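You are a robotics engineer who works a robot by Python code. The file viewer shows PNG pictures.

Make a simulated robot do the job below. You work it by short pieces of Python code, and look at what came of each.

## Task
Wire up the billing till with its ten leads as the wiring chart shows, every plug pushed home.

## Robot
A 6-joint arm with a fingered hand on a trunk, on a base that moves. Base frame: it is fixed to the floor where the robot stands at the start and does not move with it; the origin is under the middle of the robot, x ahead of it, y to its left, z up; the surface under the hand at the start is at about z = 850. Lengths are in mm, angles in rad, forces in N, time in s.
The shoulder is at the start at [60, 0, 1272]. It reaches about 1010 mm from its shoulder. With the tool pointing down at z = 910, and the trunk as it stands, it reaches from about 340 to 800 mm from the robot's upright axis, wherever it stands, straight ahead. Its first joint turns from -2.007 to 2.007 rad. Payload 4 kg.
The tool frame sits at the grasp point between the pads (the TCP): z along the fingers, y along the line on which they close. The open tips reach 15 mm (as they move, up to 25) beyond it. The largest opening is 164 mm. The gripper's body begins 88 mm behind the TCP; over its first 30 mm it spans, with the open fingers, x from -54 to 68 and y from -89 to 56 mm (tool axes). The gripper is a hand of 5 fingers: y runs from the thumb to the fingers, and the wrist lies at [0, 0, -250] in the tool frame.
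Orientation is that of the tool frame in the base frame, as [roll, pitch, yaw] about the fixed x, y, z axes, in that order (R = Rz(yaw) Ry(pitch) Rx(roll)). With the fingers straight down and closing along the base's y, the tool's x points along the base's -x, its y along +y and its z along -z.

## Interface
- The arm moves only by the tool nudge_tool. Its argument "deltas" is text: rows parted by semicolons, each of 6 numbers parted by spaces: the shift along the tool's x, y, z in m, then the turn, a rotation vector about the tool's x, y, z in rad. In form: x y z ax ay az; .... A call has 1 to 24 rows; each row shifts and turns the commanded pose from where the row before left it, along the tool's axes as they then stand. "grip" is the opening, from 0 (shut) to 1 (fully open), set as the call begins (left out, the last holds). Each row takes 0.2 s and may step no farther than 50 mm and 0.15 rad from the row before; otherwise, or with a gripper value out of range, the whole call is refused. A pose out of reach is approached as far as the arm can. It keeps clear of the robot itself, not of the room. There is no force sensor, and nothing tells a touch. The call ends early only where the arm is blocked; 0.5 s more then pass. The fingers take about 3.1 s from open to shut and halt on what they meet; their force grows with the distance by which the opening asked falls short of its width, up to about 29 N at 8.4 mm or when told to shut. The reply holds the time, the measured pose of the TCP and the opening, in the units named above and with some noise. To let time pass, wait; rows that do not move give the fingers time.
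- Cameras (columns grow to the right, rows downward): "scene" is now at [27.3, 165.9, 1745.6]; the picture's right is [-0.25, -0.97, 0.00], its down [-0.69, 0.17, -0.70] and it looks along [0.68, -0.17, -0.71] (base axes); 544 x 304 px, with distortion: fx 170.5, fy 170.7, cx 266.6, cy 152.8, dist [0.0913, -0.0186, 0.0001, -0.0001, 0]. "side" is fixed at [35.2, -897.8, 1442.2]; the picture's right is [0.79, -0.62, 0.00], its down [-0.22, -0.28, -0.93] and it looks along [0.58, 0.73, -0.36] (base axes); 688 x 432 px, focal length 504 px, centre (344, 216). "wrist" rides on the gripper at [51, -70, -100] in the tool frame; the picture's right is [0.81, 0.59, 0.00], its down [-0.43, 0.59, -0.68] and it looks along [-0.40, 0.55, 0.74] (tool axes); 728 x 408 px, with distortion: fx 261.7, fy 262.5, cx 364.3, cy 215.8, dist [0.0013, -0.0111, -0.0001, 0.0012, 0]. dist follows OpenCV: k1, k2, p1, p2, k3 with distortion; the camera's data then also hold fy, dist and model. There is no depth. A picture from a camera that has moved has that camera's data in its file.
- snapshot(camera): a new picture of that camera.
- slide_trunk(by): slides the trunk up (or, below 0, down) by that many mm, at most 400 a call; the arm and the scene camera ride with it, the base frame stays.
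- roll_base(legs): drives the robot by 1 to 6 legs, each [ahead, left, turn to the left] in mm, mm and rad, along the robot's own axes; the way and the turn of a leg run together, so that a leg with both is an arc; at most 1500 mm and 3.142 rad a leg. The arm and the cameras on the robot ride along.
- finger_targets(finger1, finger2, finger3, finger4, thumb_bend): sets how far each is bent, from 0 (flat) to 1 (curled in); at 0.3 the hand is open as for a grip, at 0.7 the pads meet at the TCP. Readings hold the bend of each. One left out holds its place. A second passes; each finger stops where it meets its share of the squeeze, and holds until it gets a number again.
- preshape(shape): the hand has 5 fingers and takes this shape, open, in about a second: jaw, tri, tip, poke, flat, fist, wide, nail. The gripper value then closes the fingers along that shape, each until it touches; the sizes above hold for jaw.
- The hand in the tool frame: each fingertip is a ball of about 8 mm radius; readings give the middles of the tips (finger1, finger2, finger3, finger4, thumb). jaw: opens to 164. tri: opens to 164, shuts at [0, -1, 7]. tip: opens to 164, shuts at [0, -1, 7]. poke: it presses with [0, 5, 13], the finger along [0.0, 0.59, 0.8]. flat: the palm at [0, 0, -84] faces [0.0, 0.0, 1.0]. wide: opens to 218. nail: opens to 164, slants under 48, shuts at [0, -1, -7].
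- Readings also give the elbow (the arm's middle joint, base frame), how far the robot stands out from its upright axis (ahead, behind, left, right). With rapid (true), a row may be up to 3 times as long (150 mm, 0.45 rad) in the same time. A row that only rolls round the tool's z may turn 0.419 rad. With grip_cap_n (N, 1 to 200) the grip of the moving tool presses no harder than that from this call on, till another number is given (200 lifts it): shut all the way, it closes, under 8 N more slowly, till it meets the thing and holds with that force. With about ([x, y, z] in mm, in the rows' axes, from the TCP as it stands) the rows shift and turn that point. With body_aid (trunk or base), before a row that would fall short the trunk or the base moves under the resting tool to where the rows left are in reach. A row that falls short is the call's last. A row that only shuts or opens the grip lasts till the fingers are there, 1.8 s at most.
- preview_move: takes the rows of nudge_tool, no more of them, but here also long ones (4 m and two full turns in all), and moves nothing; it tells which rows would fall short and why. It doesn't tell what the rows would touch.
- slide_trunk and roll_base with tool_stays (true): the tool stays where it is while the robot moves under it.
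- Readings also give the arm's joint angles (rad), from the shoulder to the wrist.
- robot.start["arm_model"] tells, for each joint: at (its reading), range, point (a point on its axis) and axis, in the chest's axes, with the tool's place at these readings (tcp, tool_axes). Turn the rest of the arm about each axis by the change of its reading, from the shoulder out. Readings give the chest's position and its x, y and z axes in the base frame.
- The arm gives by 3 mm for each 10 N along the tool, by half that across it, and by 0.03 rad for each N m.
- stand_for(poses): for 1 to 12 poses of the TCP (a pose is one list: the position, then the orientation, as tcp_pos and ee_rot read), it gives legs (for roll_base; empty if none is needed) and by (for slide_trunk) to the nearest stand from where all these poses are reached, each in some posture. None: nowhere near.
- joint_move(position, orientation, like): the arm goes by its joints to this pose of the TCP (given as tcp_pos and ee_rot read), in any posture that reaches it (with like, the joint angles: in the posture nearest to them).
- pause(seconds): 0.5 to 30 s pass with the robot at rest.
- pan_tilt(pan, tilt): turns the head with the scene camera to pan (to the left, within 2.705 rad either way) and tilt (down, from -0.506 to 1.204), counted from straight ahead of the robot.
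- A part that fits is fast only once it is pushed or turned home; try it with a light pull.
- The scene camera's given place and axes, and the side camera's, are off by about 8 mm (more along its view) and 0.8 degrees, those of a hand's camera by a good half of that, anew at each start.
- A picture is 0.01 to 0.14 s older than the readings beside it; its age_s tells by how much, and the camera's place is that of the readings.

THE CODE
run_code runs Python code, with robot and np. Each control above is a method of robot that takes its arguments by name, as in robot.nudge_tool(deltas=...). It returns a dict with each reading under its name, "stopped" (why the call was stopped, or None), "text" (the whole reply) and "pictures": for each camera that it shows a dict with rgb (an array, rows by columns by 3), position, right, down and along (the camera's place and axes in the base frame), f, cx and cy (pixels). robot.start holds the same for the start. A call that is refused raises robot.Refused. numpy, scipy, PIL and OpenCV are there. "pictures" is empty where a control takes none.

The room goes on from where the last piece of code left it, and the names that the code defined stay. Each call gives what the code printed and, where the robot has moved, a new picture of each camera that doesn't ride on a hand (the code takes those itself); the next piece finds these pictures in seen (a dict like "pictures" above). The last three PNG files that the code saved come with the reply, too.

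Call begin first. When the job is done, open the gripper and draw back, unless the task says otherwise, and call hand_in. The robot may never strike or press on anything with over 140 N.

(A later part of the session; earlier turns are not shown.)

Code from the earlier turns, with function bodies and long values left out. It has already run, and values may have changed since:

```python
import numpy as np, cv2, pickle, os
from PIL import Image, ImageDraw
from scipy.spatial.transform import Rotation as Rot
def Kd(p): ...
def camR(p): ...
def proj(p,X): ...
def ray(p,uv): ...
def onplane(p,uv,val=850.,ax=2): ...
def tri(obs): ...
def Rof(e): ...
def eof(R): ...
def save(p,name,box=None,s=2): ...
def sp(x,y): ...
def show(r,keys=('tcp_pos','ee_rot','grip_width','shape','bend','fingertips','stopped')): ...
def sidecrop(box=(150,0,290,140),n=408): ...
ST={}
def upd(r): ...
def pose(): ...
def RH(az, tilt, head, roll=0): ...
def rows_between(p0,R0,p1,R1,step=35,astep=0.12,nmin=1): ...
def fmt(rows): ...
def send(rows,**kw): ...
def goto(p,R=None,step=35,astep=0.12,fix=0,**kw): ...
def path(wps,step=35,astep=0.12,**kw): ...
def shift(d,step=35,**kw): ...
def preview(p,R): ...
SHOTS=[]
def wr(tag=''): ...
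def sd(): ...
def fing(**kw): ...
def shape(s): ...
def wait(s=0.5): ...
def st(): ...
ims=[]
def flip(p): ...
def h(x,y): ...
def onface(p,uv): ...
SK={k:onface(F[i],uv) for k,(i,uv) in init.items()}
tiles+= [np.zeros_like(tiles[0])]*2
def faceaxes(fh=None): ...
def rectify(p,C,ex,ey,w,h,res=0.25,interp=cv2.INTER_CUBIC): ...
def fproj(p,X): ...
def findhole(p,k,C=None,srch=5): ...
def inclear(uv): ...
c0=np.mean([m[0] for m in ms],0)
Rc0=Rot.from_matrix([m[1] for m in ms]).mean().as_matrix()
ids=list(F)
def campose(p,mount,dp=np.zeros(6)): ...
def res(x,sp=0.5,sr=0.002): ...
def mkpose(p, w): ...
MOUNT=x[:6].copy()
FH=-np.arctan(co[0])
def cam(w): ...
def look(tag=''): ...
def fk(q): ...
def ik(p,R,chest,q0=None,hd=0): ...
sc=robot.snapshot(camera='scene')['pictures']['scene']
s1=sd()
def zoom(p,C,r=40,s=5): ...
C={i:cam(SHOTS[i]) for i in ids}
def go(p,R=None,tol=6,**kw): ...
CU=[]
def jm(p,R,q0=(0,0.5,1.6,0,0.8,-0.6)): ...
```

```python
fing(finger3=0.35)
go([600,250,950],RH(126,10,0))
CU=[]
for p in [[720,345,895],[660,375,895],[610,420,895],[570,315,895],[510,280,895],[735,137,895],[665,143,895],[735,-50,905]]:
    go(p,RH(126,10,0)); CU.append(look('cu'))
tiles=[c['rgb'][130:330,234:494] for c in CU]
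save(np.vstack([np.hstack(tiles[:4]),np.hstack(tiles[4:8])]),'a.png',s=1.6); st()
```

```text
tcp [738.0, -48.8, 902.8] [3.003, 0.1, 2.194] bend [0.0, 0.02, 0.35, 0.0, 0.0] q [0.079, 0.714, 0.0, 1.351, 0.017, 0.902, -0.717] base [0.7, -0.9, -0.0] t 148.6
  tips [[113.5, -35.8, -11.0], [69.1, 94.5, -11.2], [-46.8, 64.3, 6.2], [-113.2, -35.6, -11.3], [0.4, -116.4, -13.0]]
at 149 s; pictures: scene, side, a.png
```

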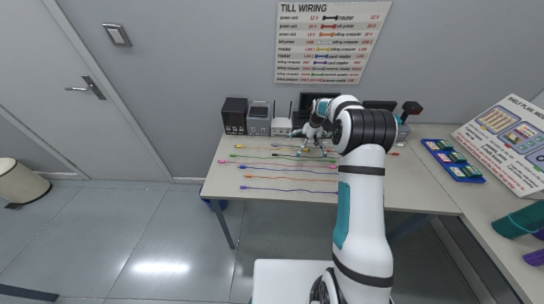

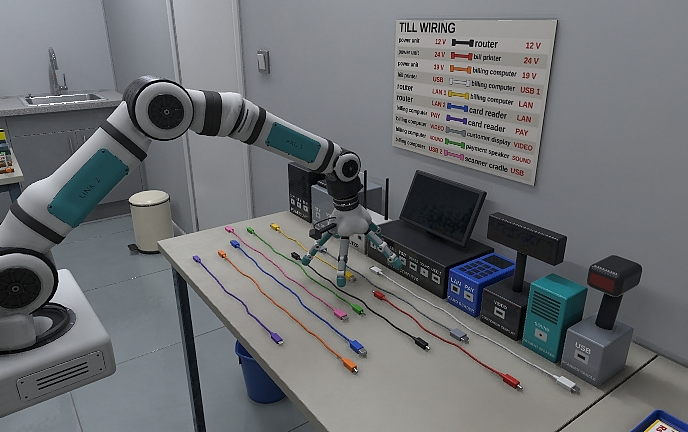

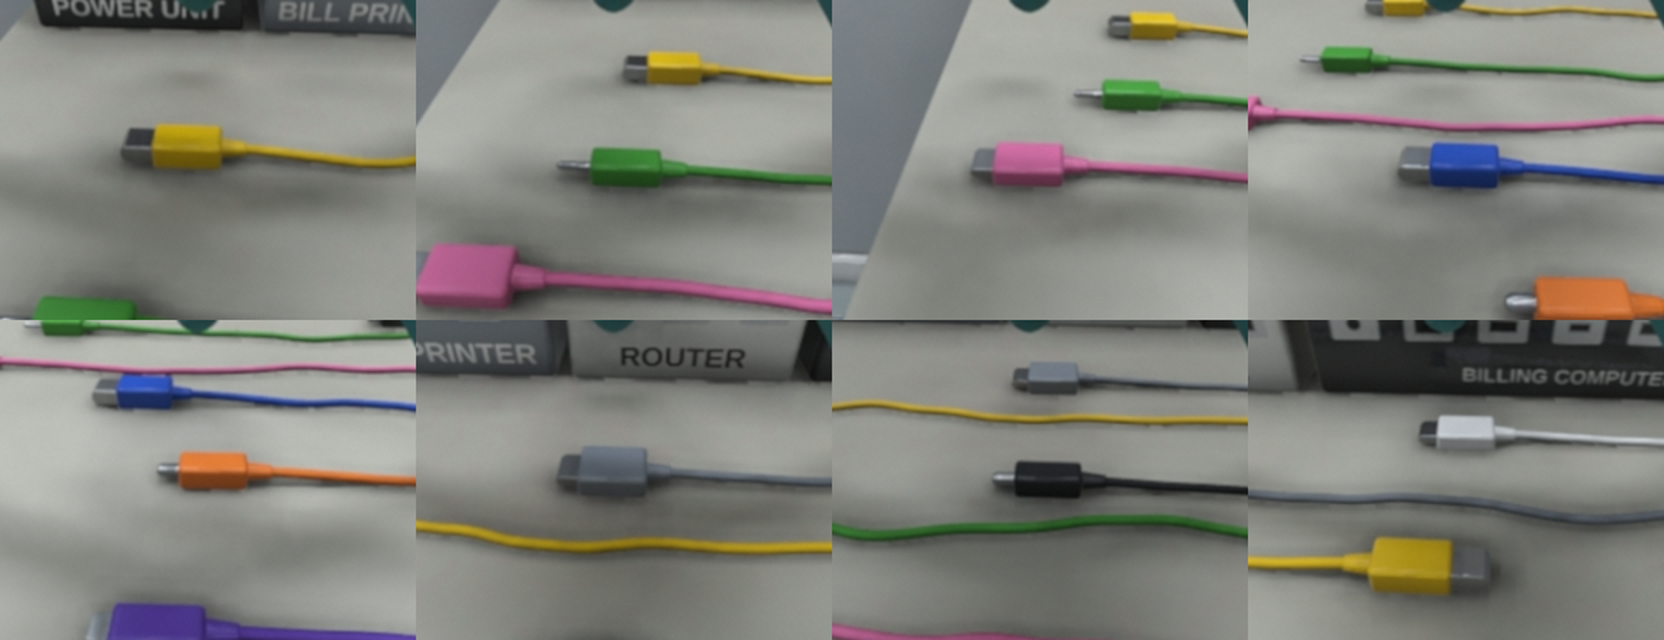

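```python
lib3 = r'''
from scipy.spatial import ConvexHull
from scipy import ndimage as ndi
from scipy.optimize import least_squares
# plug frame: origin at centre of the body's front face, x toward the nose tip, z up
def boxpts(x0,x1,w,h,r): return np.array([[x,y,z] for x in (x0+r,x1-r) for y in (-w/2+r,w/2-r) for z in (-h/2+r,h/2-r)])
def ring(x,r,n=12): a=np.arange(n)*2*np.pi/n; return np.c_[np.full(n,x),r*np.cos(a),r*np.sin(a)]
def parts(d):
    L,W,H,nl,nw,nh=d['L'],d['W'],d['H'],d['nl'],d['nw'],d['nh']; r=d.get('r',1.2)
    body=(boxpts(-L,0,W,H,r),r)
    nose=(np.r_[ring(0,nw/2),ring(nl,nw/2)],0) if d.get('round') else (boxpts(-.3,nl,nw,nh,.3),.3)
    rel=(np.r_[ring(-L,3.6),ring(-L-10,2.8),ring(-L-16,2.8)],0)
    return [body,nose,rel]
def hull_samples(p,T,Rp,pts,r,ds=2.0):
    X=T+pts@Rp.T; uv=fproj(p,X); hv=ConvexHull(uv).vertices; out=[]
    for a,b in zip(hv,np.roll(hv,-1)):
        e=uv[b]-uv[a]; ln=np.linalg.norm(e)
        if ln<3: continue
        n=np.array([e[1],-e[0]])/ln; m=max(1,int(ln/ds))
        for t in (np.arange(m)+.5)/m: out.append((a,b,t,n[0],n[1]))
    return np.array(out),uv[hv]
def inside(poly,pts,margin):
    c=poly.astype(np.float32).reshape(-1,1,2)
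    return np.array([cv2.pointPolygonTest(c,(float(x),float(y)),True)>-margin for x,y in pts])
def samp_pos(p,T,Rp,pts,r,S):
    a=S[:,0].astype(int); b=S[:,1].astype(int); t=S[:,2:3]
    X=T+(pts[a]*(1-t)+pts[b]*t)@Rp.T
    return fproj(p,X)+S[:,3:5]*(r*p['f']/np.linalg.norm(X-p['position'],axis=1))[:,None]
def edge_search(p,uv,n,rad,col=None):
    s=np.arange(-rad-1,rad+1.01,0.25); P=uv[:,None,:]+n[:,None,:]*s[None,:,None]
    if 'fimg' not in p: p['fimg']=cv2.GaussianBlur(p['rgb'].astype(np.float32),(0,0),0.5)
    I=cv2.remap(p['fimg'],P[...,0].astype(np.float32),P[...,1].astype(np.float32),cv2.INTER_CUBIC)
    G=I[:,8:]-I[:,:-8]; s=s[4:-4]
    if col is None: g=np.linalg.norm(G,axis=2)
    else:
        m=G.mean(2,keepdims=True); g=np.sqrt((m[...,0]*col[0])**2*3+((G-m)**2).sum(2)*col[1]**2)
    gw=g*np.exp(-(s/(rad*1.2))**2/2); j=np.clip(gw.argmax(1),1,len(s)-2); i=np.arange(len(j))
    den=g[i,j-1]-2*g[i,j]+g[i,j+1]; off=np.clip(0.5*(g[i,j-1]-g[i,j+1])/np.where(abs(den)<1e-6,-1e-6,den),-1,1)
    ok=(j>1)&(j<len(s)-2)
    return uv+n*(s[j]+off*.25)[:,None], g[i,j]*ok
def fit_edges(views,model,x0,prior,rads=(4,3,2,1.5),use=(0,1),col=(0.5,1.5),occl=None,gmin=10):
    # model(x,view)->(T,R,dims); prior(x)->residuals
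    x=np.array(x0,float)
    for rad in rads:
        M=[]
        for p in views:
            T,Rp,d=model(x,p); ps=parts(d); hs=[hull_samples(p,T,Rp,*q) for q in ps]
            for k in use:
                S=hs[k][0]
                if not len(S): continue
                uv=samp_pos(p,T,Rp,*ps[k],S); keep=np.ones(len(S),bool)
                for k2 in range(3):
                    if k2!=k: keep&=~inside(hs[k2][1],uv,1.5+(2.2 if k2==0 else 0))
                if occl is not None: keep&=~occl(p,uv)
                keep&=(uv[:,0]>5)&(uv[:,0]<722)&(uv[:,1]>5)&(uv[:,1]<402)
                if not keep.any(): continue
                S=S[keep]; m,g=edge_search(p,uv[keep],S[:,3:5],rad,col if k==0 else (1,1))
                ok=g>gmin
                if ok.any(): M.append((p,k,S[ok],m[ok],np.clip(g[ok]/40,0.3,1)*(1 if k==0 else 0.7)))
        def f(x):
            r=[]
            for p,k,S,m,w in M:
                T,Rp,d=model(x,p); q=parts(d)[k]; r.append(((samp_pos(p,T,Rp,*q,S)-m)*S[:,3:5]).sum(1)*w/0.4)
            r=np.concatenate(r); r=np.sign(r)*np.sqrt(np.log1p((r/1.5)**2))*1.5
            return np.r_[r,prior(x)]
        s=least_squares(f,x,x_scale='jac',max_nfev=15); x=s.x
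    n=sum(len(m[2]) for m in M)
    try: sdv=np.sqrt(np.diag(np.linalg.inv(s.jac.T@s.jac)))
    except Exception: sdv=None
    return x,dict(n=n,rms=float(np.sqrt((s.fun[:n]**2).mean())*.4),M=M,sd=sdv)
def overlay(p,T,Rp,d,r=45,s=5,extra=None,C=None,asp=0.7,draw=True):
    c=fproj(p,T+Rp@np.array([-8,0,0]) if C is None else C)[0]; x0,y0=int(c[0]-r),int(c[1]-r*asp)
    im=np.array(Image.fromarray(p['rgb']).crop((x0,y0,x0+2*r,y0+int(2*r*asp))).resize((2*r*s,int(2*r*asp)*s),Image.BICUBIC))
    tf=lambda uv:((uv-[x0,y0]+.5)*s-.5)
    if draw:
        for pts,rr in parts(d)[:2]:
            S,_=hull_samples(p,T,Rp,pts,rr,1.5)
            if len(S):
                for u in tf(samp_pos(p,T,Rp,pts,rr,S)): cv2.circle(im,(int(u[0]),int(u[1])),1,(0,255,255),-1)
    if extra is not None:
        for u in tf(fproj(p,extra)): cv2.circle(im,(int(u[0]),int(u[1])),1,(255,0,0),-1)
    return im
def grid(tiles,n):
    tiles=list(tiles)+[np.zeros_like(tiles[0])]*((-len(tiles))%n)
    return np.vstack([np.hstack(tiles[i:i+n]) for i in range(0,len(tiles),n)])
def Rz(a): return Rot.from_euler('z',a).as_matrix()
'''
open('lib3.py','w').write(lib3); exec(lib3)
DIM={'lan':dict(L=26,W=15,H=12,nl=12,nw=11.5,nh=8),'jack':dict(L=26,W=11,H=10,nl=13,nw=3.5,nh=3.5,round=True),'usb':dict(L=26,W=17,H=10,nl=9,nw=12,nh=4.5),
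'dc':dict(L=26,W=12,H=10,nl=9,nw=5.5,nh=5.5,round=True),'hdmi':dict(L=26,W=21,H=10,nl=9,nw=14,nh=4.5),'usbc':dict(L=26,W=13,H=10,nl=7,nw=8.3,nh=2.6)}
TYPE=dict(yellow='lan',blue='lan',green='jack',pink='usb',white='usb',orange='dc',black='dc',red='dc',grey='hdmi',purple='usbc')
def tl(i,x,y): return (234+(x/1.6)%260,130+(y/1.6)%200)
fr={'yellow':(0,154,147),'green':(1,592,168),'pink':(2,994,165),'blue':(3,1431,165),'orange':(4,180,471),'grey':(5,581,472),'black':(6,1016,480),'white':(7,1438,433)}
ALLV=CU+list(C.values()); PL={}; tiles=[]
for name,(i,px,py) in fr.items():
    T=onplane(CU[i],tl(i,px,py),856)[0]; d0=DIM[TYPE[name]]
    vs=[p for p in ALLV if (T-p['position'])@p['along']>50 and np.linalg.norm(T-p['position'])<330 and all(inclear(u) for u in fproj(p,T+np.array([[0,15,0],[0,-35,0]])))]
    def model(x,p):
        d=dict(d0); d.update(L=x[4],W=x[5],H=x[6],nl=x[7],nw=x[8],nh=x[9]); o=x[10+3*[id(v) for v in vs].index(id(p)):][:3]
        return x[:3]+o,Rz(x[3]),d
    x0=np.r_[T,np.radians(87),[d0[k] for k in('L','W','H','nl','nw','nh')],np.zeros(3*len(vs))]
    xx,inf=fit_edges(vs,model,x0,lambda x:np.r_[(x[:10]-x0[:10])/[5,5,3,.2,3,3,3,3,2,2],x[10:]/0.3],rads=(3,2,2,1.5))
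    print(name,len(vs),xx[:3].round(1),round(np.degrees(xx[3]),1),xx[4:10].round(1),'bottom',round(xx[2]-xx[6]/2,1),inf['n'],round(inf['rms'],2))
    PL[name]=xx[:4]; tiles.append(overlay(CU[i],*model(xx,CU[i]),r=40))
save(grid(tiles,4),'a.png',s=1)
```

```text
yellow 8 [750.7 358.7 856.6] 87.1 [26.9 14.5 12.  13.  13.9  6.2] bottom 850.6 352 0.21
green 7 [679.  385.3 856.3] 87.7 [27.6 12.3 10.8 12.8  0.   3.5] bottom 850.9 395 0.24
pink 3 [634.  434.9 855. ] 87.2 [27.6 17.1  9.1  8.7 12.7  4. ] bottom 850.4 189 0.18
blue 3 [596.  321.6 857.4] 86.6 [27.7 14.8 11.8 11.7  9.8  9.2] bottom 851.5 178 0.24
orange 2 [537.4 287.7 858.2] 87.2 [27.2 12.4 10.   9.3  2.5  5.5] bottom 853.2 129 0.24
grey 7 [769.6 147.6 855.3] 89.1 [27.7 20.8 10.7  9.  15.4  5.4] bottom 849.9 344 0.24
black 6 [688.1 152.5 857.1] 86.9 [27.5 12.4 10.4  9.1  2.   5.5] bottom 851.9 319 0.25
white 8 [802.7 -44.2 854.5] 87.8 [27.2 15.2 12.3  8.8 13.1  4.8] bottom 848.3 277 0.2
at 149 s; pictures: a.png
```

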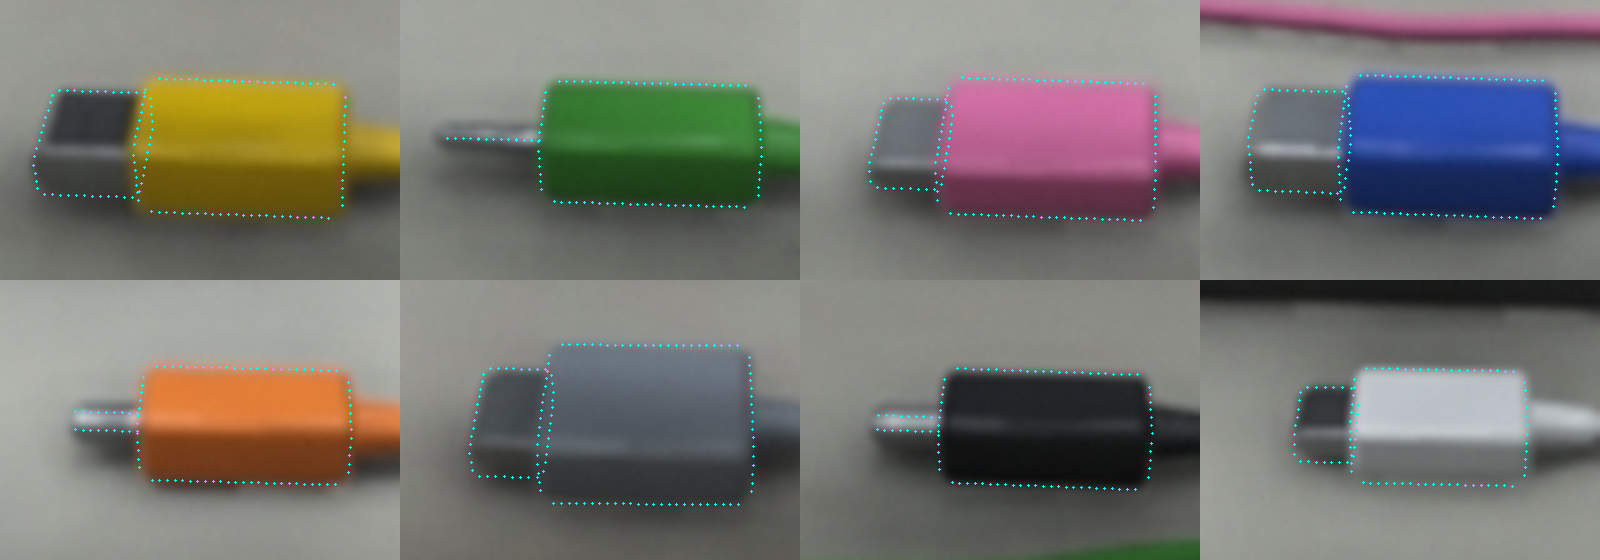

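```python
DIM={'lan':dict(L=27.2,W=15,H=12,nl=12,nw=11.7,nh=8),'jack':dict(L=27.2,W=12,H=10,nl=13,nw=3.5,nh=3.5,round=True),'usb':dict(L=27.2,W=17,H=10,nl=9,nw=12,nh=4.5),
'dc':dict(L=27.2,W=12,H=10,nl=9,nw=5.5,nh=5.5,round=True),'hdmi':dict(L=27.2,W=21,H=10,nl=9,nw=14,nh=4.5),'usbc':dict(L=27.2,W=13,H=10,nl=7,nw=8.3,nh=2.6)}
go([700,-80,1000]); go([560,-430,1060],RH(162,30,-48)); st()
def sidez(C=None,r=110,n=408):
    s=sd(); p,R=pose(); c=fproj(s,p-R[:,2]*50 if C is None else C)[0]
    return np.array(Image.fromarray(s['rgb']).crop((int(c[0]-r),int(c[1]-r),int(c[0]+r),int(c[1]+r))).resize((n,n),Image.BICUBIC))
ims=[]
shape('poke'); wait(1); fing(thumb_bend=0.62,finger2=0.62); wait(1); st(); ims.append(np.hstack([look()['rgb'],sidez(r=70)]))
fing(finger4=1.0); wait(1); st(); fing(finger3=0.9); wait(1); st(); ims.append(np.hstack([look()['rgb'],sidez(r=70)]))
shape('poke'); wait(1); fing(thumb_bend=0.62,finger2=0.62); fing(finger3=1.0); wait(1); st(); fing(finger4=0.9); wait(1); st(); ims.append(np.hstack([look()['rgb'],sidez(r=70)]))
save(np.vstack(ims),'a.png',s=1)
```

```text
SHORT [ 3.1 -1.   5.2] 0.004 q [0.677, 0.311, 0.0, 1.621, -0.127, 0.695, -1.018] []
Traceback (most recent call last):
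  File "code17", line 4, in <module>
    go([700,-80,1000]); go([560,-430,1060],RH(162,30,-48)); st()
                        ~~^^^^^^^^^^^^^^^^^^^^^^^^^^^^^^^^
  File "code13", line 8, in go
    print('SHORT',np.round(p1-p,1),round(a,3),'q',ST['joint angles'],[l for l in r['text'].split('\n') if ':' not in l or 'row' in l]); raise RuntimeError('short')
                                                                                                                                        ^^^^^^^^^^^^^^^^^^^^^^^^^^^
RuntimeError: short
at 154 s; pictures: scene, side
```

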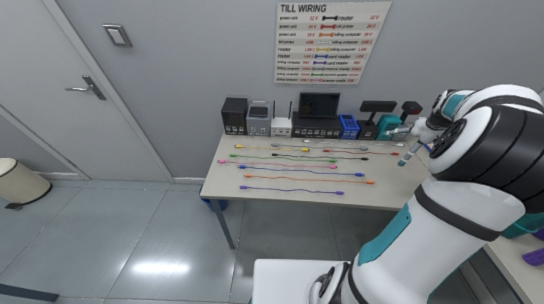

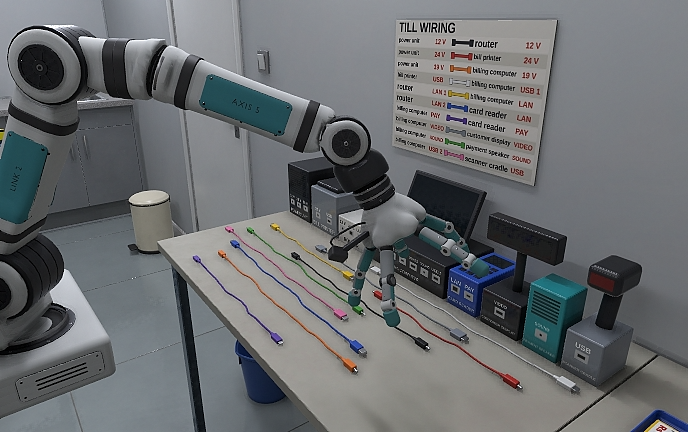

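```python
def apose():
    w=mkpose(flip(wr()),0.5); SHOTS.pop(); return w['tcp'],w['R']
wait(1); p0,R0=apose(); print(p0)
for i in range(3):
    for d in ([0,60,0],[0,-60,0]):
        send(rows_between(np.zeros(3),R0,np.array(d,float),R0)); a,Ra=apose(); t=ST['time']; wait(0.6); b,Rb=apose()
        print(d,t,(a-p0).round(1),(b-p0).round(1),(Rot.from_matrix(Rb@R0.T).as_rotvec()*1e3).round(1))
def sidez(C=None,r=110,n=408):
    s=sd(); p,R=pose(); c=fproj(s,p-R[:,2]*50 if C is None else C)[0]
    return np.array(Image.fromarray(s['rgb']).crop((int(c[0]-r),int(c[1]-r),int(c[0]+r),int(c[1]+r))).resize((n,n),Image.BICUBIC))
ims=[]
shape('poke'); wait(1); fing(thumb_bend=0.62,finger2=0.62); wait(1); st(); ims.append(np.hstack([look()['rgb'],sidez(r=70)]))
fing(finger4=1.0); wait(1); st(); fing(finger3=0.9); wait(1); st(); ims.append(np.hstack([look()['rgb'],sidez(r=70)]))
shape('poke'); wait(1); fing(thumb_bend=0.62,finger2=0.62); fing(finger3=1.0); wait(1); st(); fing(finger4=0.9); wait(1); st(); ims.append(np.hstack([look()['rgb'],sidez(r=70)]))
save(np.vstack(ims),'a.png',s=1)
```

```text
[ 563.075 -430.085 1065.959]
[0, 60, 0] 156.2 [-3.2 59.1 -1.1] [-3.3 58.9 -1.1] [ 1.  -0.7 -0.2]
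[0, -60, 0] 157.7 [ 0.  -0.7 -2.6] [ 0.1 -0.6 -1.7] [ 0.3 -0.9  1.4]
[0, 60, 0] 159.2 [ 0.4 62.6  0.1] [ 0.4 62.5  0. ] [ 2.  -0.3 -0.1]
[0, -60, 0] 160.7 [-2.8  1.7  0.3] [-2.8  1.8  0.4] [ 2.  -1.4 -0.7]
[0, 60, 0] 162.1 [ 1.6 63.  -1.8] [ 1.8 62.7 -1.9] [ 1.4 -1.6  1.9]
[0, -60, 0] 163.5 [ 2.2  0.8 -3.2] [ 2.4  0.8 -2.3] [1.2 0.4 0.1]
tcp [565.8, -429.8, 1063.0] [2.968, 0.495, 1.942] bend [0.76, 0.75, 0.75, 0.76, 0.62] q [0.674, 0.316, 0.0, 1.621, -0.131, 0.689, -1.012] base [0.7, -0.9, -0.0] t 168.9
  tips [[26.2, -7.9, -31.9], [6.2, 7.6, -11.6], [-16.2, 21.7, -31.5], [-26.0, -9.1, -32.1], [0.1, -21.8, 5.4]]
tcp [565.8, -429.8, 1063.0] [2.968, 0.495, 1.942] bend [0.76, 0.62, 0.75, 0.95, 0.62] q [0.674, 0.316, 0.0, 1.621, -0.131, 0.689, -1.012] base [0.7, -0.9, -0.0] t 171.2
  tips [[26.2, -7.9, -31.9], [15.7, 20.3, 7.0], [-16.2, 21.7, -31.5], [15.6, 5.3, -39.9], [0.1, -21.8, 5.4]]
tcp [565.8, -429.8, 1063.0] [2.968, 0.495, 1.942] bend [0.76, 0.62, 0.85, 1.0, 0.62] q [0.674, 0.316, 0.0, 1.621, -0.131, 0.689, -1.012] base [0.7, -0.9, -0.0] t 173.5
  tips [[26.2, -7.9, -31.9], [15.7, 20.3, 7.0], [5.5, -9.0, -20.2], [20.4, 6.8, -47.8], [0.1, -21.8, 5.4]]
tcp [565.8, -429.8, 1063.0] [2.968, 0.495, 1.942] bend [0.76, 0.63, 0.96, 0.75, 0.63] q [0.674, 0.316, 0.0, 1.621, -0.131, 0.689, -1.012] base [0.7, -0.9, -0.0] t 178.9
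  tips [[26.2, -7.9, -31.9], [13.7, 19.3, 6.3], [9.5, -13.8, -39.7], [-24.8, -8.1, -31.3], [0.5, -21.8, 5.2]]
tcp [565.8, -429.8, 1063.0] [2.968, 0.495, 1.942] bend [0.76, 0.62, 1.0, 0.86, 0.63] q [0.674, 0.316, 0.0, 1.621, -0.131, 0.689, -1.012] base [0.7, -0.9, -0.0] t 181.2
  tips [[26.2, -7.9, -31.9], [13.7, 19.3, 6.3], [12.0, -17.0, -47.6], [10.7, 3.2, -20.7], [0.5, -21.8, 5.2]]
at 181 s; pictures: scene, side, a.png
```

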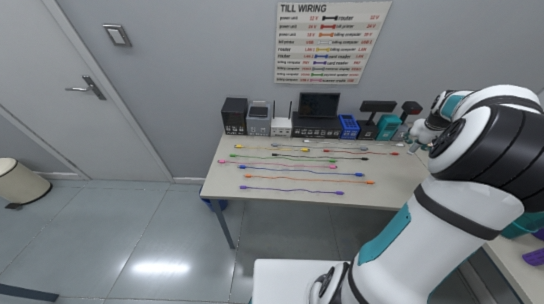

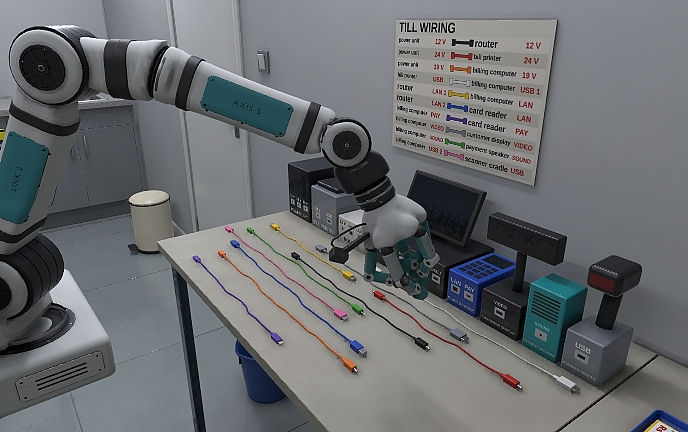

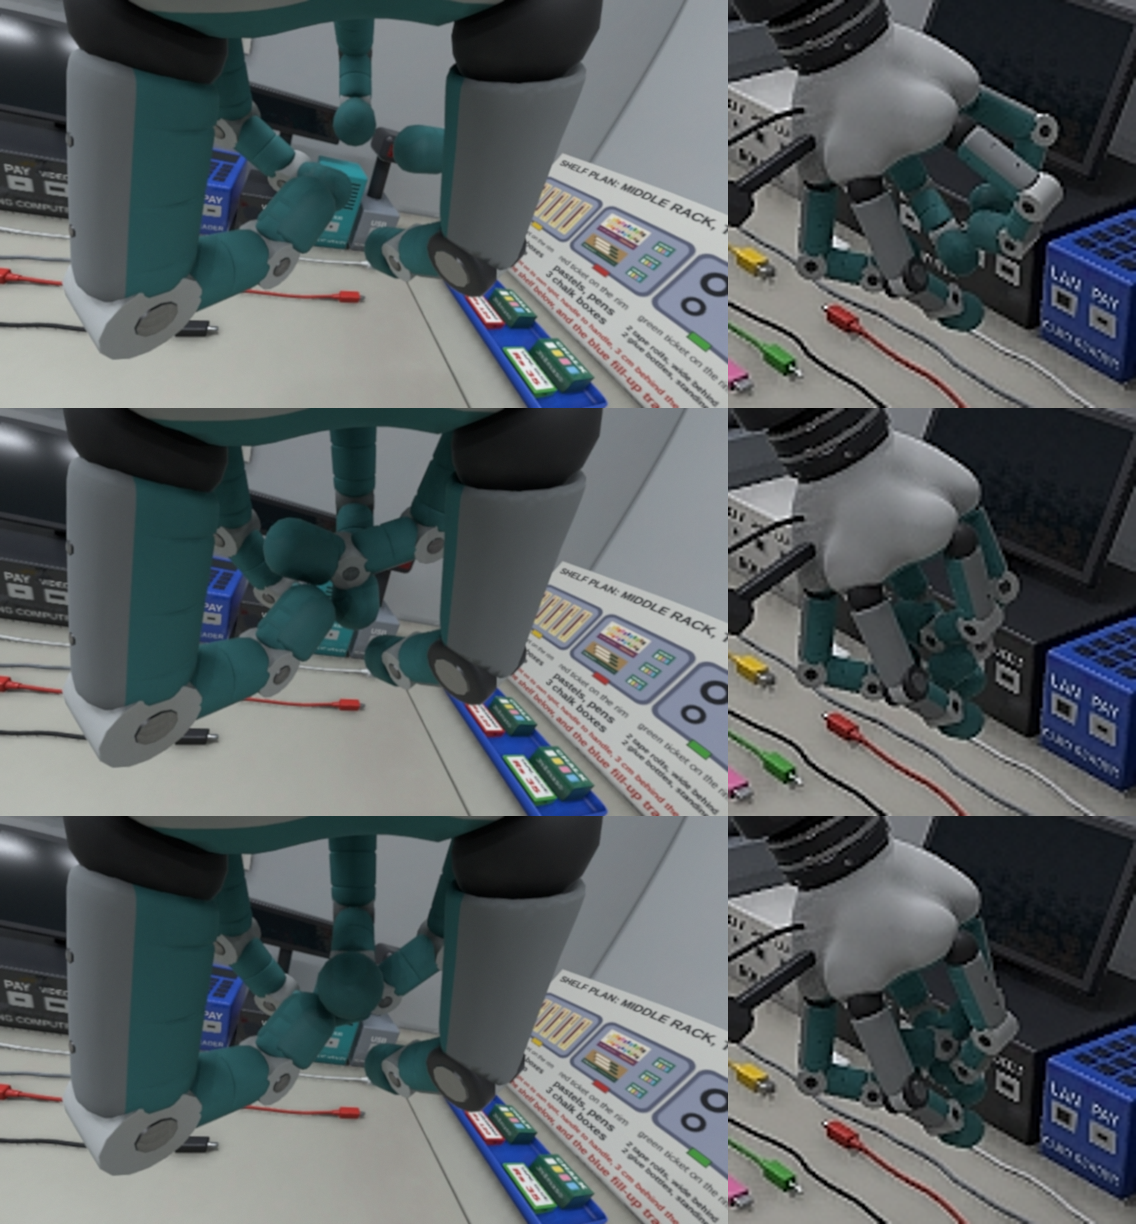

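```python
go([700,-150,1000],RH(162,30,0),tol=10); wait(1)
p0,R0=apose(); cum=np.zeros(3); prev=p0
def trial(d,n=1,w=0.0):
    global cum,prev
    d=np.array(d,float); send(rows_between(np.zeros(3),R0,d,R0,nmin=n)); cum=cum+d
    if w: wait(w)
    a,Ra=apose(); print(d,n,'step err',(a-prev-d).round(1),'cum err',(a-p0-cum).round(1),(Rot.from_matrix(Ra@R0.T).as_rotvec()*1e3).round(1),ST['time'],ST['chest position']); prev=a
for d in [[0,0,0]]*3+[[0,1,0]]*3+[[0,-1,0]]*3+[[0,0,1]]*2+[[0,0,-1]]*2+[[3,0,0]]*3+[[-10,0,0],[10,0,0],[-10,0,0],[10,0,0]]: trial(d)
for d in [[-30,0,0],[30,0,0],[0,30,0],[0,-30,0]]: trial(d,10)
```

```text
[0. 0. 0.] 1 step err [ 0.  -0.1  0.1] cum err [ 0.  -0.1  0.1] [ 0. -0. -0.] 185.6 [3.0, 1.0, 1065.1]
[0. 0. 0.] 1 step err [-0.   0.1 -0. ] cum err [-0. -0.  0.] [-0.  0. -0.] 185.9 [3.0, 1.0, 1065.1]
[0. 0. 0.] 1 step err [ 0.  -0.1  0. ] cum err [ 0.  -0.1  0.1] [ 0. -0. -0.] 186.2 [3.0, 1.0, 1065.1]
[0. 1. 0.] 1 step err [ 0.  -0.8 -0.1] cum err [ 0.  -0.9  0. ] [ 0.   0.  -0.1] 186.6 [2.9, 1.0, 1065.1]
[0. 1. 0.] 1 step err [-1.   1.5 -0.6] cum err [-1.   0.7 -0.6] [-0.5 -0.3  0.7] 187.3 [2.9, 1.0, 1065.1]
[0. 1. 0.] 1 step err [ 0.7 -1.1  0.6] cum err [-0.3 -0.4 -0. ] [-0.5 -0.4  0.7] 187.6 [3.0, 1.0, 1065.1]
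[ 0. -1.  0.] 1 step err [-0.4  0.4 -0.7] cum err [-0.6 -0.  -0.8] [-1.2  0.8  0.9] 188.0 [2.9, 1.0, 1065.1]
[ 0. -1.  0.] 1 step err [-0.1 -0.2  1.3] cum err [-0.7 -0.2  0.5] [-0.5 -0.3 -0. ] 188.5 [2.9, 1.0, 1065.1]
[ 0. -1.  0.] 1 step err [-0.9 -1.3 -1.6] cum err [-1.6 -1.5 -1.1] [-1.2  0.4  1.2] 189.2 [2.9, 1.0, 1065.1]
[0. 0. 1.] 1 step err [1.5 1.3 0.3] cum err [-0.1 -0.2 -0.8] [-0.4 -0.5  1. ] 189.5 [2.9, 1.0, 1065.1]
[0. 0. 1.] 1 step err [-1.3  0.5 -0.6] cum err [-1.5  0.3 -1.4] [-0.5  1.4  1.1] 189.9 [2.9, 1.0, 1065.1]
[ 0.  0. -1.] 1 step err [-0.   0.2  1. ] cum err [-1.5  0.5 -0.4] [-0.4  1.5  1.1] 190.3 [2.9, 1.0, 1065.1]
[ 0.  0. -1.] 1 step err [ 2.4 -1.4  0.4] cum err [ 0.9 -0.9  0. ] [-1.3  1.1  0.2] 190.9 [3.0, 0.9, 1065.1]
[3. 0. 0.] 1 step err [-0.7  0.2 -1. ] cum err [ 0.3 -0.7 -1. ] [-0.7 -0.   0. ] 191.5 [3.1, 1.0, 1065.1]
[3. 0. 0.] 1 step err [-0.3 -0.2  1. ] cum err [-0.  -0.9 -0. ] [-0.9  0.3 -0. ] 192.3 [2.9, 1.0, 1065.1]
[3. 0. 0.] 1 step err [-0.5  0.9 -0.4] cum err [-0.6 -0.  -0.4] [0.5 1.5 1.2] 192.8 [3.1, 1.0, 1065.1]
[-10.   0.   0.] 1 step err [ 0.8 -0.   0.5] cum err [ 0.3 -0.   0.1] [-0.7  2.2 -0.5] 193.5 [2.8, 1.0, 1065.1]
[10.  0.  0.] 1 step err [-1.9  0.1 -0. ] cum err [-1.6  0.1  0.1] [-0.3  0.8 -0.1] 194.1 [3.1, 1.0, 1065.1]
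[-10.   0.   0.] 1 step err [-0.3  1.4 -0.3] cum err [-1.9  1.4 -0.2] [-0.7  0.7  1. ] 194.7 [2.7, 1.0, 1065.1]
[10.  0.  0.] 1 step err [ 1.  -0.4 -0.2] cum err [-0.9  1.  -0.4] [0.2 1.1 1.2] 195.4 [3.0, 1.0, 1065.1]
[-30.   0.   0.] 10 step err [ 0.5 -1.5 -0.2] cum err [-0.4 -0.4 -0.5] [-0.2 -0.3  1.2] 197.9 [2.9, 1.0, 1065.1]
[30.  0.  0.] 10 step err [-1.3 -0.9  0.9] cum err [-1.7 -1.3  0.4] [-0.4  0.5 -0.7] 200.4 [2.9, 1.0, 1065.1]
[ 0. 30.  0.] 10 step err [2.5 1.  0.1] cum err [ 0.9 -0.4  0.5] [-1.9  0.3  0.7] 202.7 [3.0, 1.1, 1065.1]
[  0. -30.   0.] 10 step err [-1.2 -2.2 -1. ] cum err [-0.3 -2.5 -0.5] [-1.4  0.4 -1. ] 205.2 [3.0, 1.0, 1065.1]
at 205 s; pictures: scene, side
```

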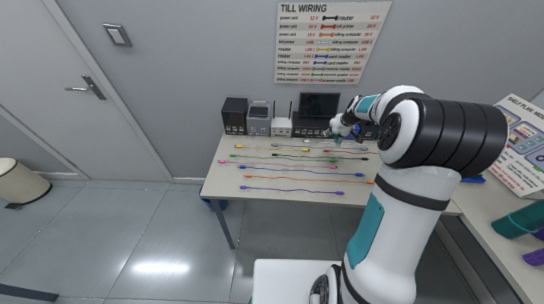

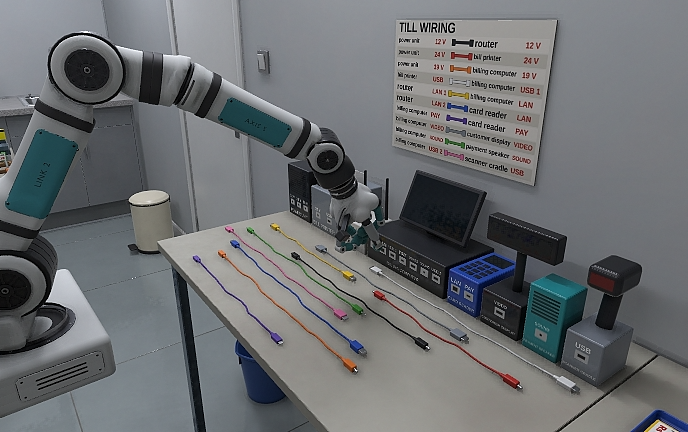

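```python
def toolcam(p):
    q=dict(p); Rc=Rc0@Rot.from_rotvec(MOUNT[3:6]).as_matrix(); q['position']=c0+MOUNT[:3]; q['right'],q['down'],q['along']=Rc.T; return q
tc=toolcam(cam(SHOTS[-1])); print(tc['position'])
AZ=np.radians([-18,54,126,198,-90])
def fplane(i,uv,off=8):
    d=np.array([np.cos(AZ[i]),np.sin(AZ[i]),0]); n=np.array([-d[1],d[0],0]); n*=np.sign(n@tc['position'])
    v=ray(tc,uv)[0]; P=tc['position']+v*(off-n@tc['position'])/(n@v); return round(P@d,1),round(P[2],1)
print('f2 .62',fplane(1,(228,129)),fplane(1,(272,178)))
print('th .63',fplane(4,(457,269)),fplane(4,(402,266)))
print('f1 poke',fplane(0,(156,318)),fplane(0,(282,267)))
print('f4 .86',fplane(3,(437,130)),fplane(3,(392,185)))
print('f4 1.0',fplane(3,(432,135)),fplane(3,(350,165)))
def handmask_wide():
    m=np.zeros((408,728),np.uint8); cv2.fillPoly(m,[np.array([[215,105],[330,105],[385,105],[465,105],[560,305],[555,330],[600,395],[600,405],[110,405],[135,330],[130,300]])],1); return m
def ortho(views,x0=400,x1=880,y0=-650,y1=520,res=1.0,z=854,mask=None):
    xs=np.arange(x1,x0,-res); ys=np.arange(y1,y0,-res); Y,X=np.meshgrid(ys,xs); P=np.stack([X,Y,np.full_like(X,z)],-1).reshape(-1,3)
    best=np.zeros(X.shape); out=np.zeros(X.shape+(3,),np.uint8); mask=handmask_wide() if mask is None else mask
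    for p in views:
        D=P-p['position']; dep=(D@p['along']); uv=fproj(p,P).astype(np.float32); uv[dep<0.5*np.linalg.norm(D,axis=1)]=-100; uv=uv.reshape(X.shape+(2,))
        m=p.get('mask',mask); ok=cv2.remap(m,uv[...,0],uv[...,1],cv2.INTER_NEAREST); sc=(abs(D[:,2])/np.linalg.norm(D,axis=1)**2).reshape(X.shape)*ok
        im=cv2.remap(p['rgb'],uv[...,0],uv[...,1],cv2.INTER_CUBIC); w=sc>best; out[w]=im[w]; best[w]=sc[w]
    for x in range(int(np.ceil(x0/100)*100),int(x1),100):
        cv2.putText(out,str(x),(0,int((x1-x)/res)),0,0.4,(255,0,0)); 
        for y in range(int(np.ceil(y0/100)*100),int(y1),100): cv2.drawMarker(out,(int((y1-y)/res),int((x1-x)/res)),(255,0,0),0,5)
    for y in range(int(np.ceil(y0/100)*100),int(y1),100): cv2.putText(out,str(y),(int((y1-y)/res)-10,out.shape[0]-3),0,0.4,(255,0,0))
    return out
shape('wide'); TV=[]
for p in [[640,-330,1000],[480,-330,1000],[480,-100,1000],[480,120,1000],[480,340,1000],[620,340,1000],[620,120,1000],[620,-100,1000]]:
    go(p,RH(126,0,0),tol=8); TV.append(look('top'))
save(ortho(TV+[C[6]]),'a.png',s=1.3)
```

```text
[  44.545  -66.693 -100.659]
f2 .62 (np.float64(49.0), np.float64(-41.6)) (np.float64(36.1), np.float64(-18.6))
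th .63 (np.float64(56.6), np.float64(-39.7)) (np.float64(40.3), np.float64(-15.2))
f1 poke (np.float64(73.2), np.float64(-47.3)) (np.float64(47.2), np.float64(-26.2))
f4 .86 (np.float64(30.1), np.float64(-44.8)) (np.float64(14.2), np.float64(-20.8))
f4 1.0 (np.float64(28.4), np.float64(-42.9)) (np.float64(-3.7), np.float64(-37.1))
at 221 s; pictures: scene, side, a.png
```

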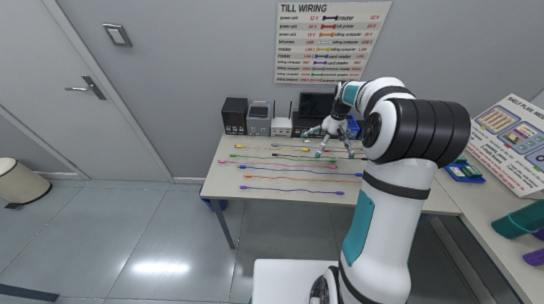

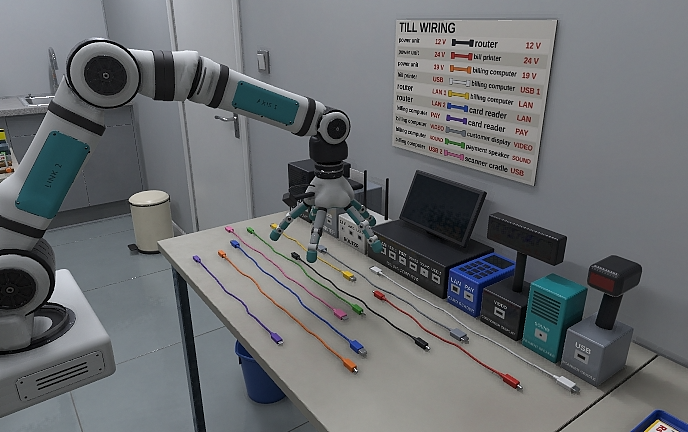

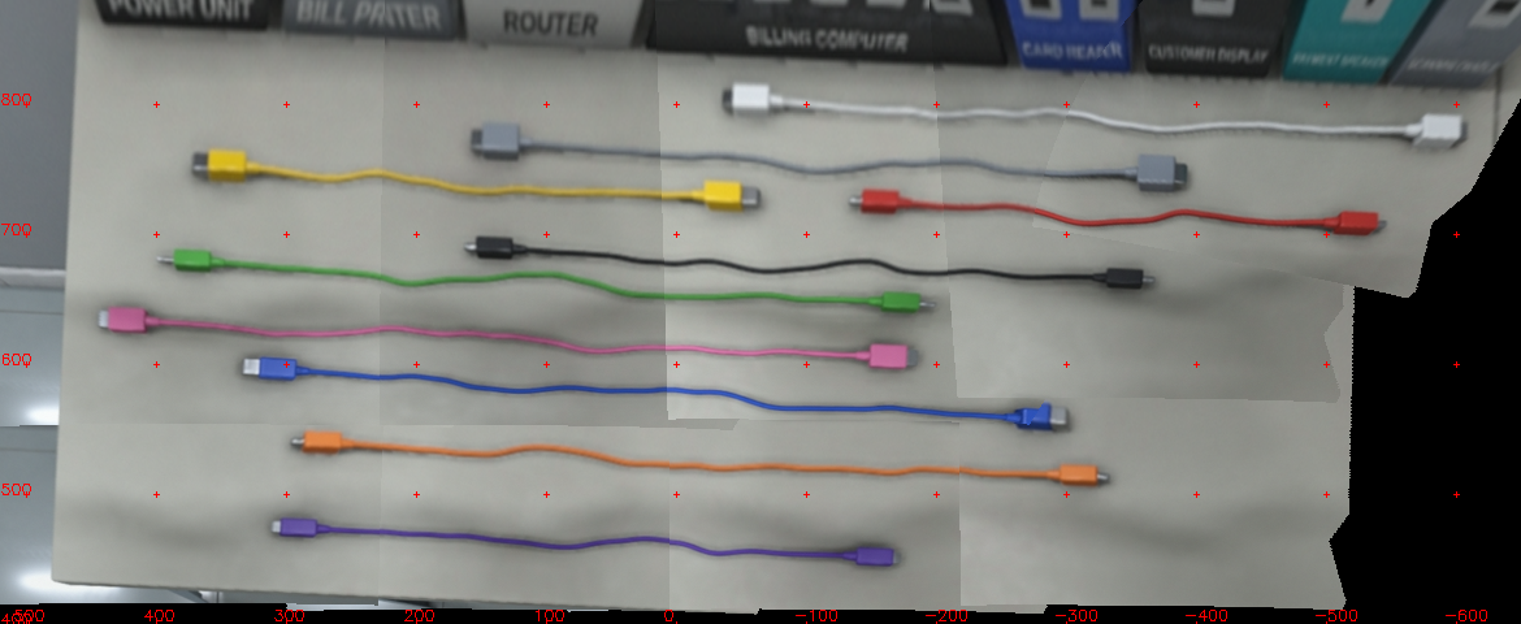

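```python
lib4 = r'''
CMD={}
def apose():
    w=mkpose(flip(wr()),0.5); SHOTS.pop(); return w['tcp'],w['R']
def sync(a=1.0):
    p,R=apose()
    if a>=1: CMD['p'],CMD['R']=p,R
    else:
        CMD['p']=CMD['p']+a*(p-CMD['p']); CMD['R']=Rot.from_rotvec(a*Rot.from_matrix(R@CMD['R'].T).as_rotvec()).as_matrix()@CMD['R']
    return p,R
class Short(Exception): pass
def mv(wps,step=30,astep=0.1,a=0.0,nmin=1,tol=9,**kw):
    p0,R0=CMD['p'],CMD['R']; rows=[]
    for p,R in wps:
        p=np.array(p,float); R=R0 if R is None else R
        rows+=rows_between(p0,R0,p,R,step,astep,nmin); p0,R0=p,R
    for i in range(0,len(rows),24):
        r=upd(robot.nudge_tool(deltas=fmt(rows[i:i+24]),**kw))
        bad=[l for l in r['text'].split('\n') if 'out of reach' in l or 'short' in l or 'blocked' in l]
        if r['stopped'] or bad:
            sync(); print('MOVE ENDED EARLY',bad,ST['joint angles']); raise Short()
    CMD['p'],CMD['R']=p0,R0
    p,R=pose()
    if np.linalg.norm(p-p0)>tol or Rot.from_matrix(R@R0.T).magnitude()>0.05:
        print('OFF',(p-p0).round(1),[l for l in r['text'].split('\n') if ':' not in l]); sync(); raise Short()
    if a: sync(a)
    return r
def to(p,R=None,a=0.6,**kw): return mv([(p,R)],a=a,**kw)
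def by(d,**kw): return mv([(CMD['p']+np.array(d,float),None)],**kw)
def unit(a): a=np.radians(a); return np.array([np.cos(a),np.sin(a),0])
def pinch_pt(W): return -0.325*(W/2+8)*unit(162)+np.array([0,0,6.3])
def tool_for(G,head,W,t=25,roll=0):
    R=RH(162,t,head,roll); return np.array(G,float)-R@pinch_pt(W),R
def setpinch(b=0.61):
    shape('poke'); fing(thumb_bend=0.55,finger2=0.55); fing(finger3=1.0); wait(1.0); fing(finger4=0.87); wait(1.0); fing(thumb_bend=b,finger2=b); wait(0.5)
def fit_table(views,T,head,d,free_z=False,rads=(5,3,2,1.5),occl=None,flat=True):
    H=d['H']; z=ZT+H/2
    def model(x,p): return x[:3],Rz(x[3])@Rot.from_euler('yx',x[4:6]).as_matrix(),d
    x0=np.r_[T[:2],z,np.radians(head),0,0]
    x,inf=fit_edges(views,model,x0,lambda x:(x-x0)/[10,10,3 if free_z else .2,.3,.01 if flat else .1,.01 if flat else .1],rads=rads,occl=occl)
    return (*model(x,None)[:2],inf)
def heading(Rp): return np.degrees(np.arctan2(Rp[1,0],Rp[0,0]))
ZT=850.7
'''
open('lib4.py','w').write(lib4); exec(lib4)
sync(); to([560,-200,1000],RH(162,25,-50)); setpinch(); st()
d=DIM['dc']; T=np.array([514,-323,855.7]); hd=-92.7
G=T-19*unit(hd)+[0,0,3]
to(*tool_for(G+[0,0,70],hd,12)); to(*tool_for(G+[0,0,30],hd,12)); wait(.5); p=look(); st()
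T,Rp,inf=fit_table([p],T,hd,d); print(T,heading(Rp),inf['n'],inf['rms'])
im=p['rgb'].copy(); tc=toolcam(p)
for tp in p['tips']:
    uv=fproj(tc,tp)[0]; rr=8*tc['f']/np.linalg.norm(tp-tc['position']); cv2.circle(im,(int(uv[0]*16),int(uv[1]*16)),int(rr*16),(255,0,0),1,cv2.LINE_AA,4)
save(im,'a.png',box=(200,80,560,408),s=2.5); save(overlay(p,T,Rp,d),'b.png',s=1)
```

```text
tcp [557.8, -201.6, 1000.9] [2.994, 0.414, 1.924] bend [0.75, 0.61, 1.0, 0.86, 0.61] q [0.279, 0.124, 0.0, 2.014, -0.384, 0.668, -0.4] base [0.7, -0.9, -0.0] t 231.6
  tips [[26.3, -8.3, -31.6], [16.3, 21.7, 5.8], [12.9, -17.3, -48.1], [13.0, 4.3, -19.9], [0.5, -24.9, 4.9]]
tcp [518.5, -305.1, 895.3] [2.997, 0.416, 1.176] bend [0.75, 0.61, 1.0, 0.86, 0.61] q [0.41, 0.428, 0.0, 1.899, -0.62, 0.75, 0.4] base [0.7, -0.9, -0.0] t 235.1
  tips [[26.3, -8.3, -31.6], [16.3, 21.7, 5.8], [12.9, -17.3, -48.1], [13.0, 4.3, -19.9], [0.5, -24.9, 4.9]]
[ 513.    -323.617  855.836] -92.28561667763181 44 0.33364933326522195
at 235 s; pictures: scene, side, a.png, b.png
```

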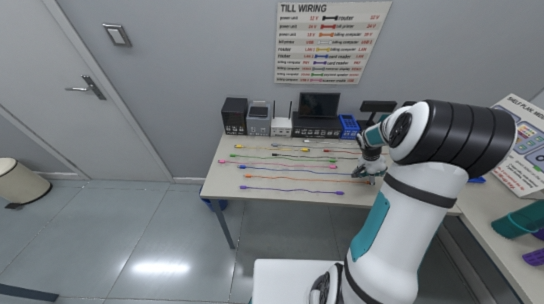

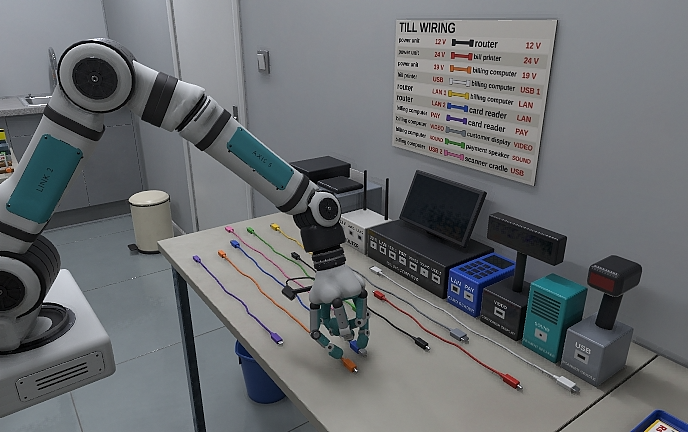

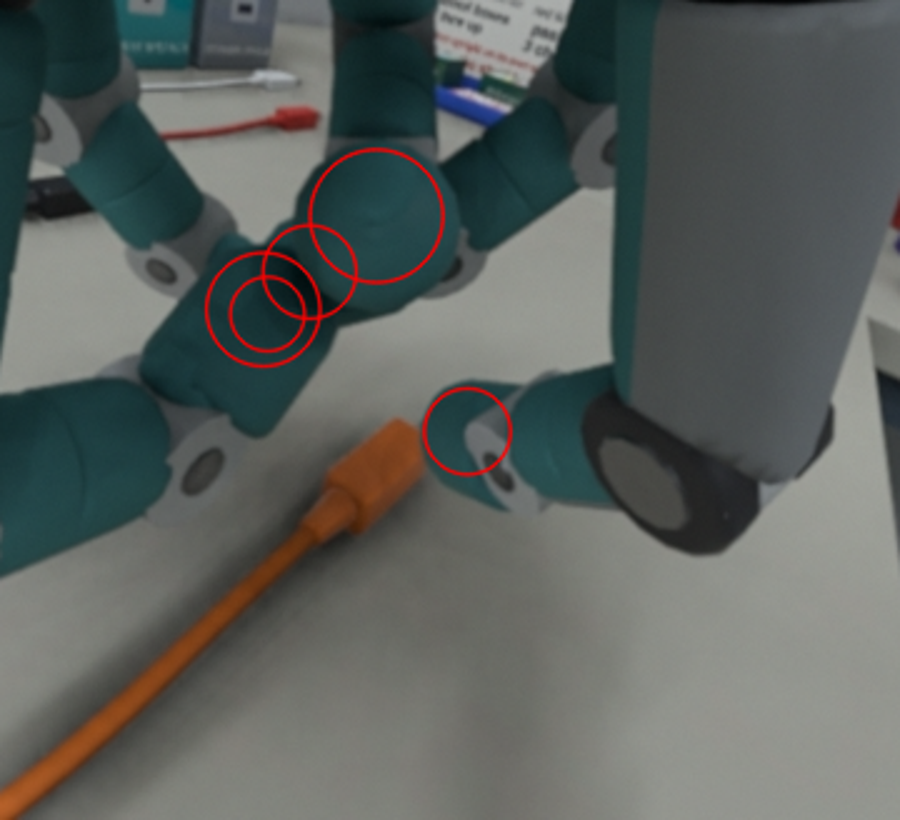

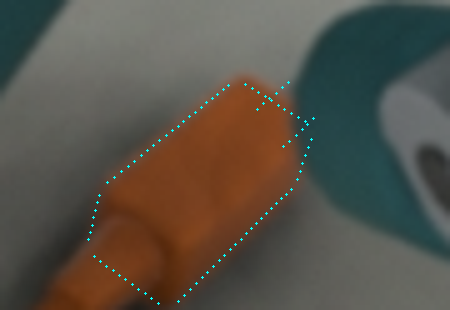

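```python
def tealmask(p):
    if 'teal' not in p:
        I=cv2.GaussianBlur(p['rgb'].astype(np.float32),(0,0),1); r,g,b=I[...,0],I[...,1],I[...,2]
        m=((g-r>8)&(b-r>8)&(abs(g-b)<0.5*(g-r)+3)).astype(np.uint8)
        m=cv2.morphologyEx(m,cv2.MORPH_OPEN,np.ones((3,3),np.uint8)); p['teal']=cv2.dilate(m,cv2.getStructuringElement(cv2.MORPH_ELLIPSE,(7,7)))
    return p['teal']
def occl(p,uv):
    m=tealmask(p); u=np.clip(uv.round().astype(int),0,[727,407]); return m[u[:,1],u[:,0]]>0
def tipsw():
    p,R=pose(); return p+np.array(ST['fingertips'])@R.T
T,Rp,inf=fit_table([p],T,hd,d,occl=occl); print(T,heading(Rp),inf['n'],inf['rms']); hd=heading(Rp)
G=T-19*unit(hd); G[2]=ZT+8
to(*tool_for(G+[0,0,12],hd,12)); p1=look()
to(*tool_for(G+[0,0,3],hd,12),a=0.5); p2=look(); print(tipsw()[[1,4]],G)
to(*tool_for(G,hd,12),a=0); p3=look(); print(tipsw()[[1,4]],G); st()
def crop(p,box=(270,140,450,300),s=3): return np.array(Image.fromarray(p['rgb']).crop(box).resize(((box[2]-box[0])*s,(box[3]-box[1])*s),Image.BICUBIC))
save(np.hstack([crop(p1),crop(p3),sidez(G,r=40,n=480)]),'a.png',s=1)
```

```text
[ 512.907 -323.977  855.912] -92.5836487656452 40 0.33982085924815175
[[ 538.375 -305.399  861.398]
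 [ 490.308 -302.878  862.341]] [ 513.764 -304.996  858.7  ]
[[ 537.402 -304.449  859.902]
 [ 490.082 -300.808  860.359]] [ 513.764 -304.996  858.7  ]
tcp [513.3, -307.3, 868.3] [2.996, 0.416, 1.175] bend [0.75, 0.62, 1.0, 0.86, 0.61] q [0.415, 0.471, 0.0, 1.915, -0.661, 0.698, 0.45] base [0.7, -0.9, -0.0] t 237.1
  tips [[26.3, -8.3, -31.6], [14.3, 20.5, 5.9], [12.9, -17.3, -48.1], [13.0, 4.3, -19.9], [0.5, -24.9, 4.9]]
at 237 s; pictures: scene, side, a.png
```

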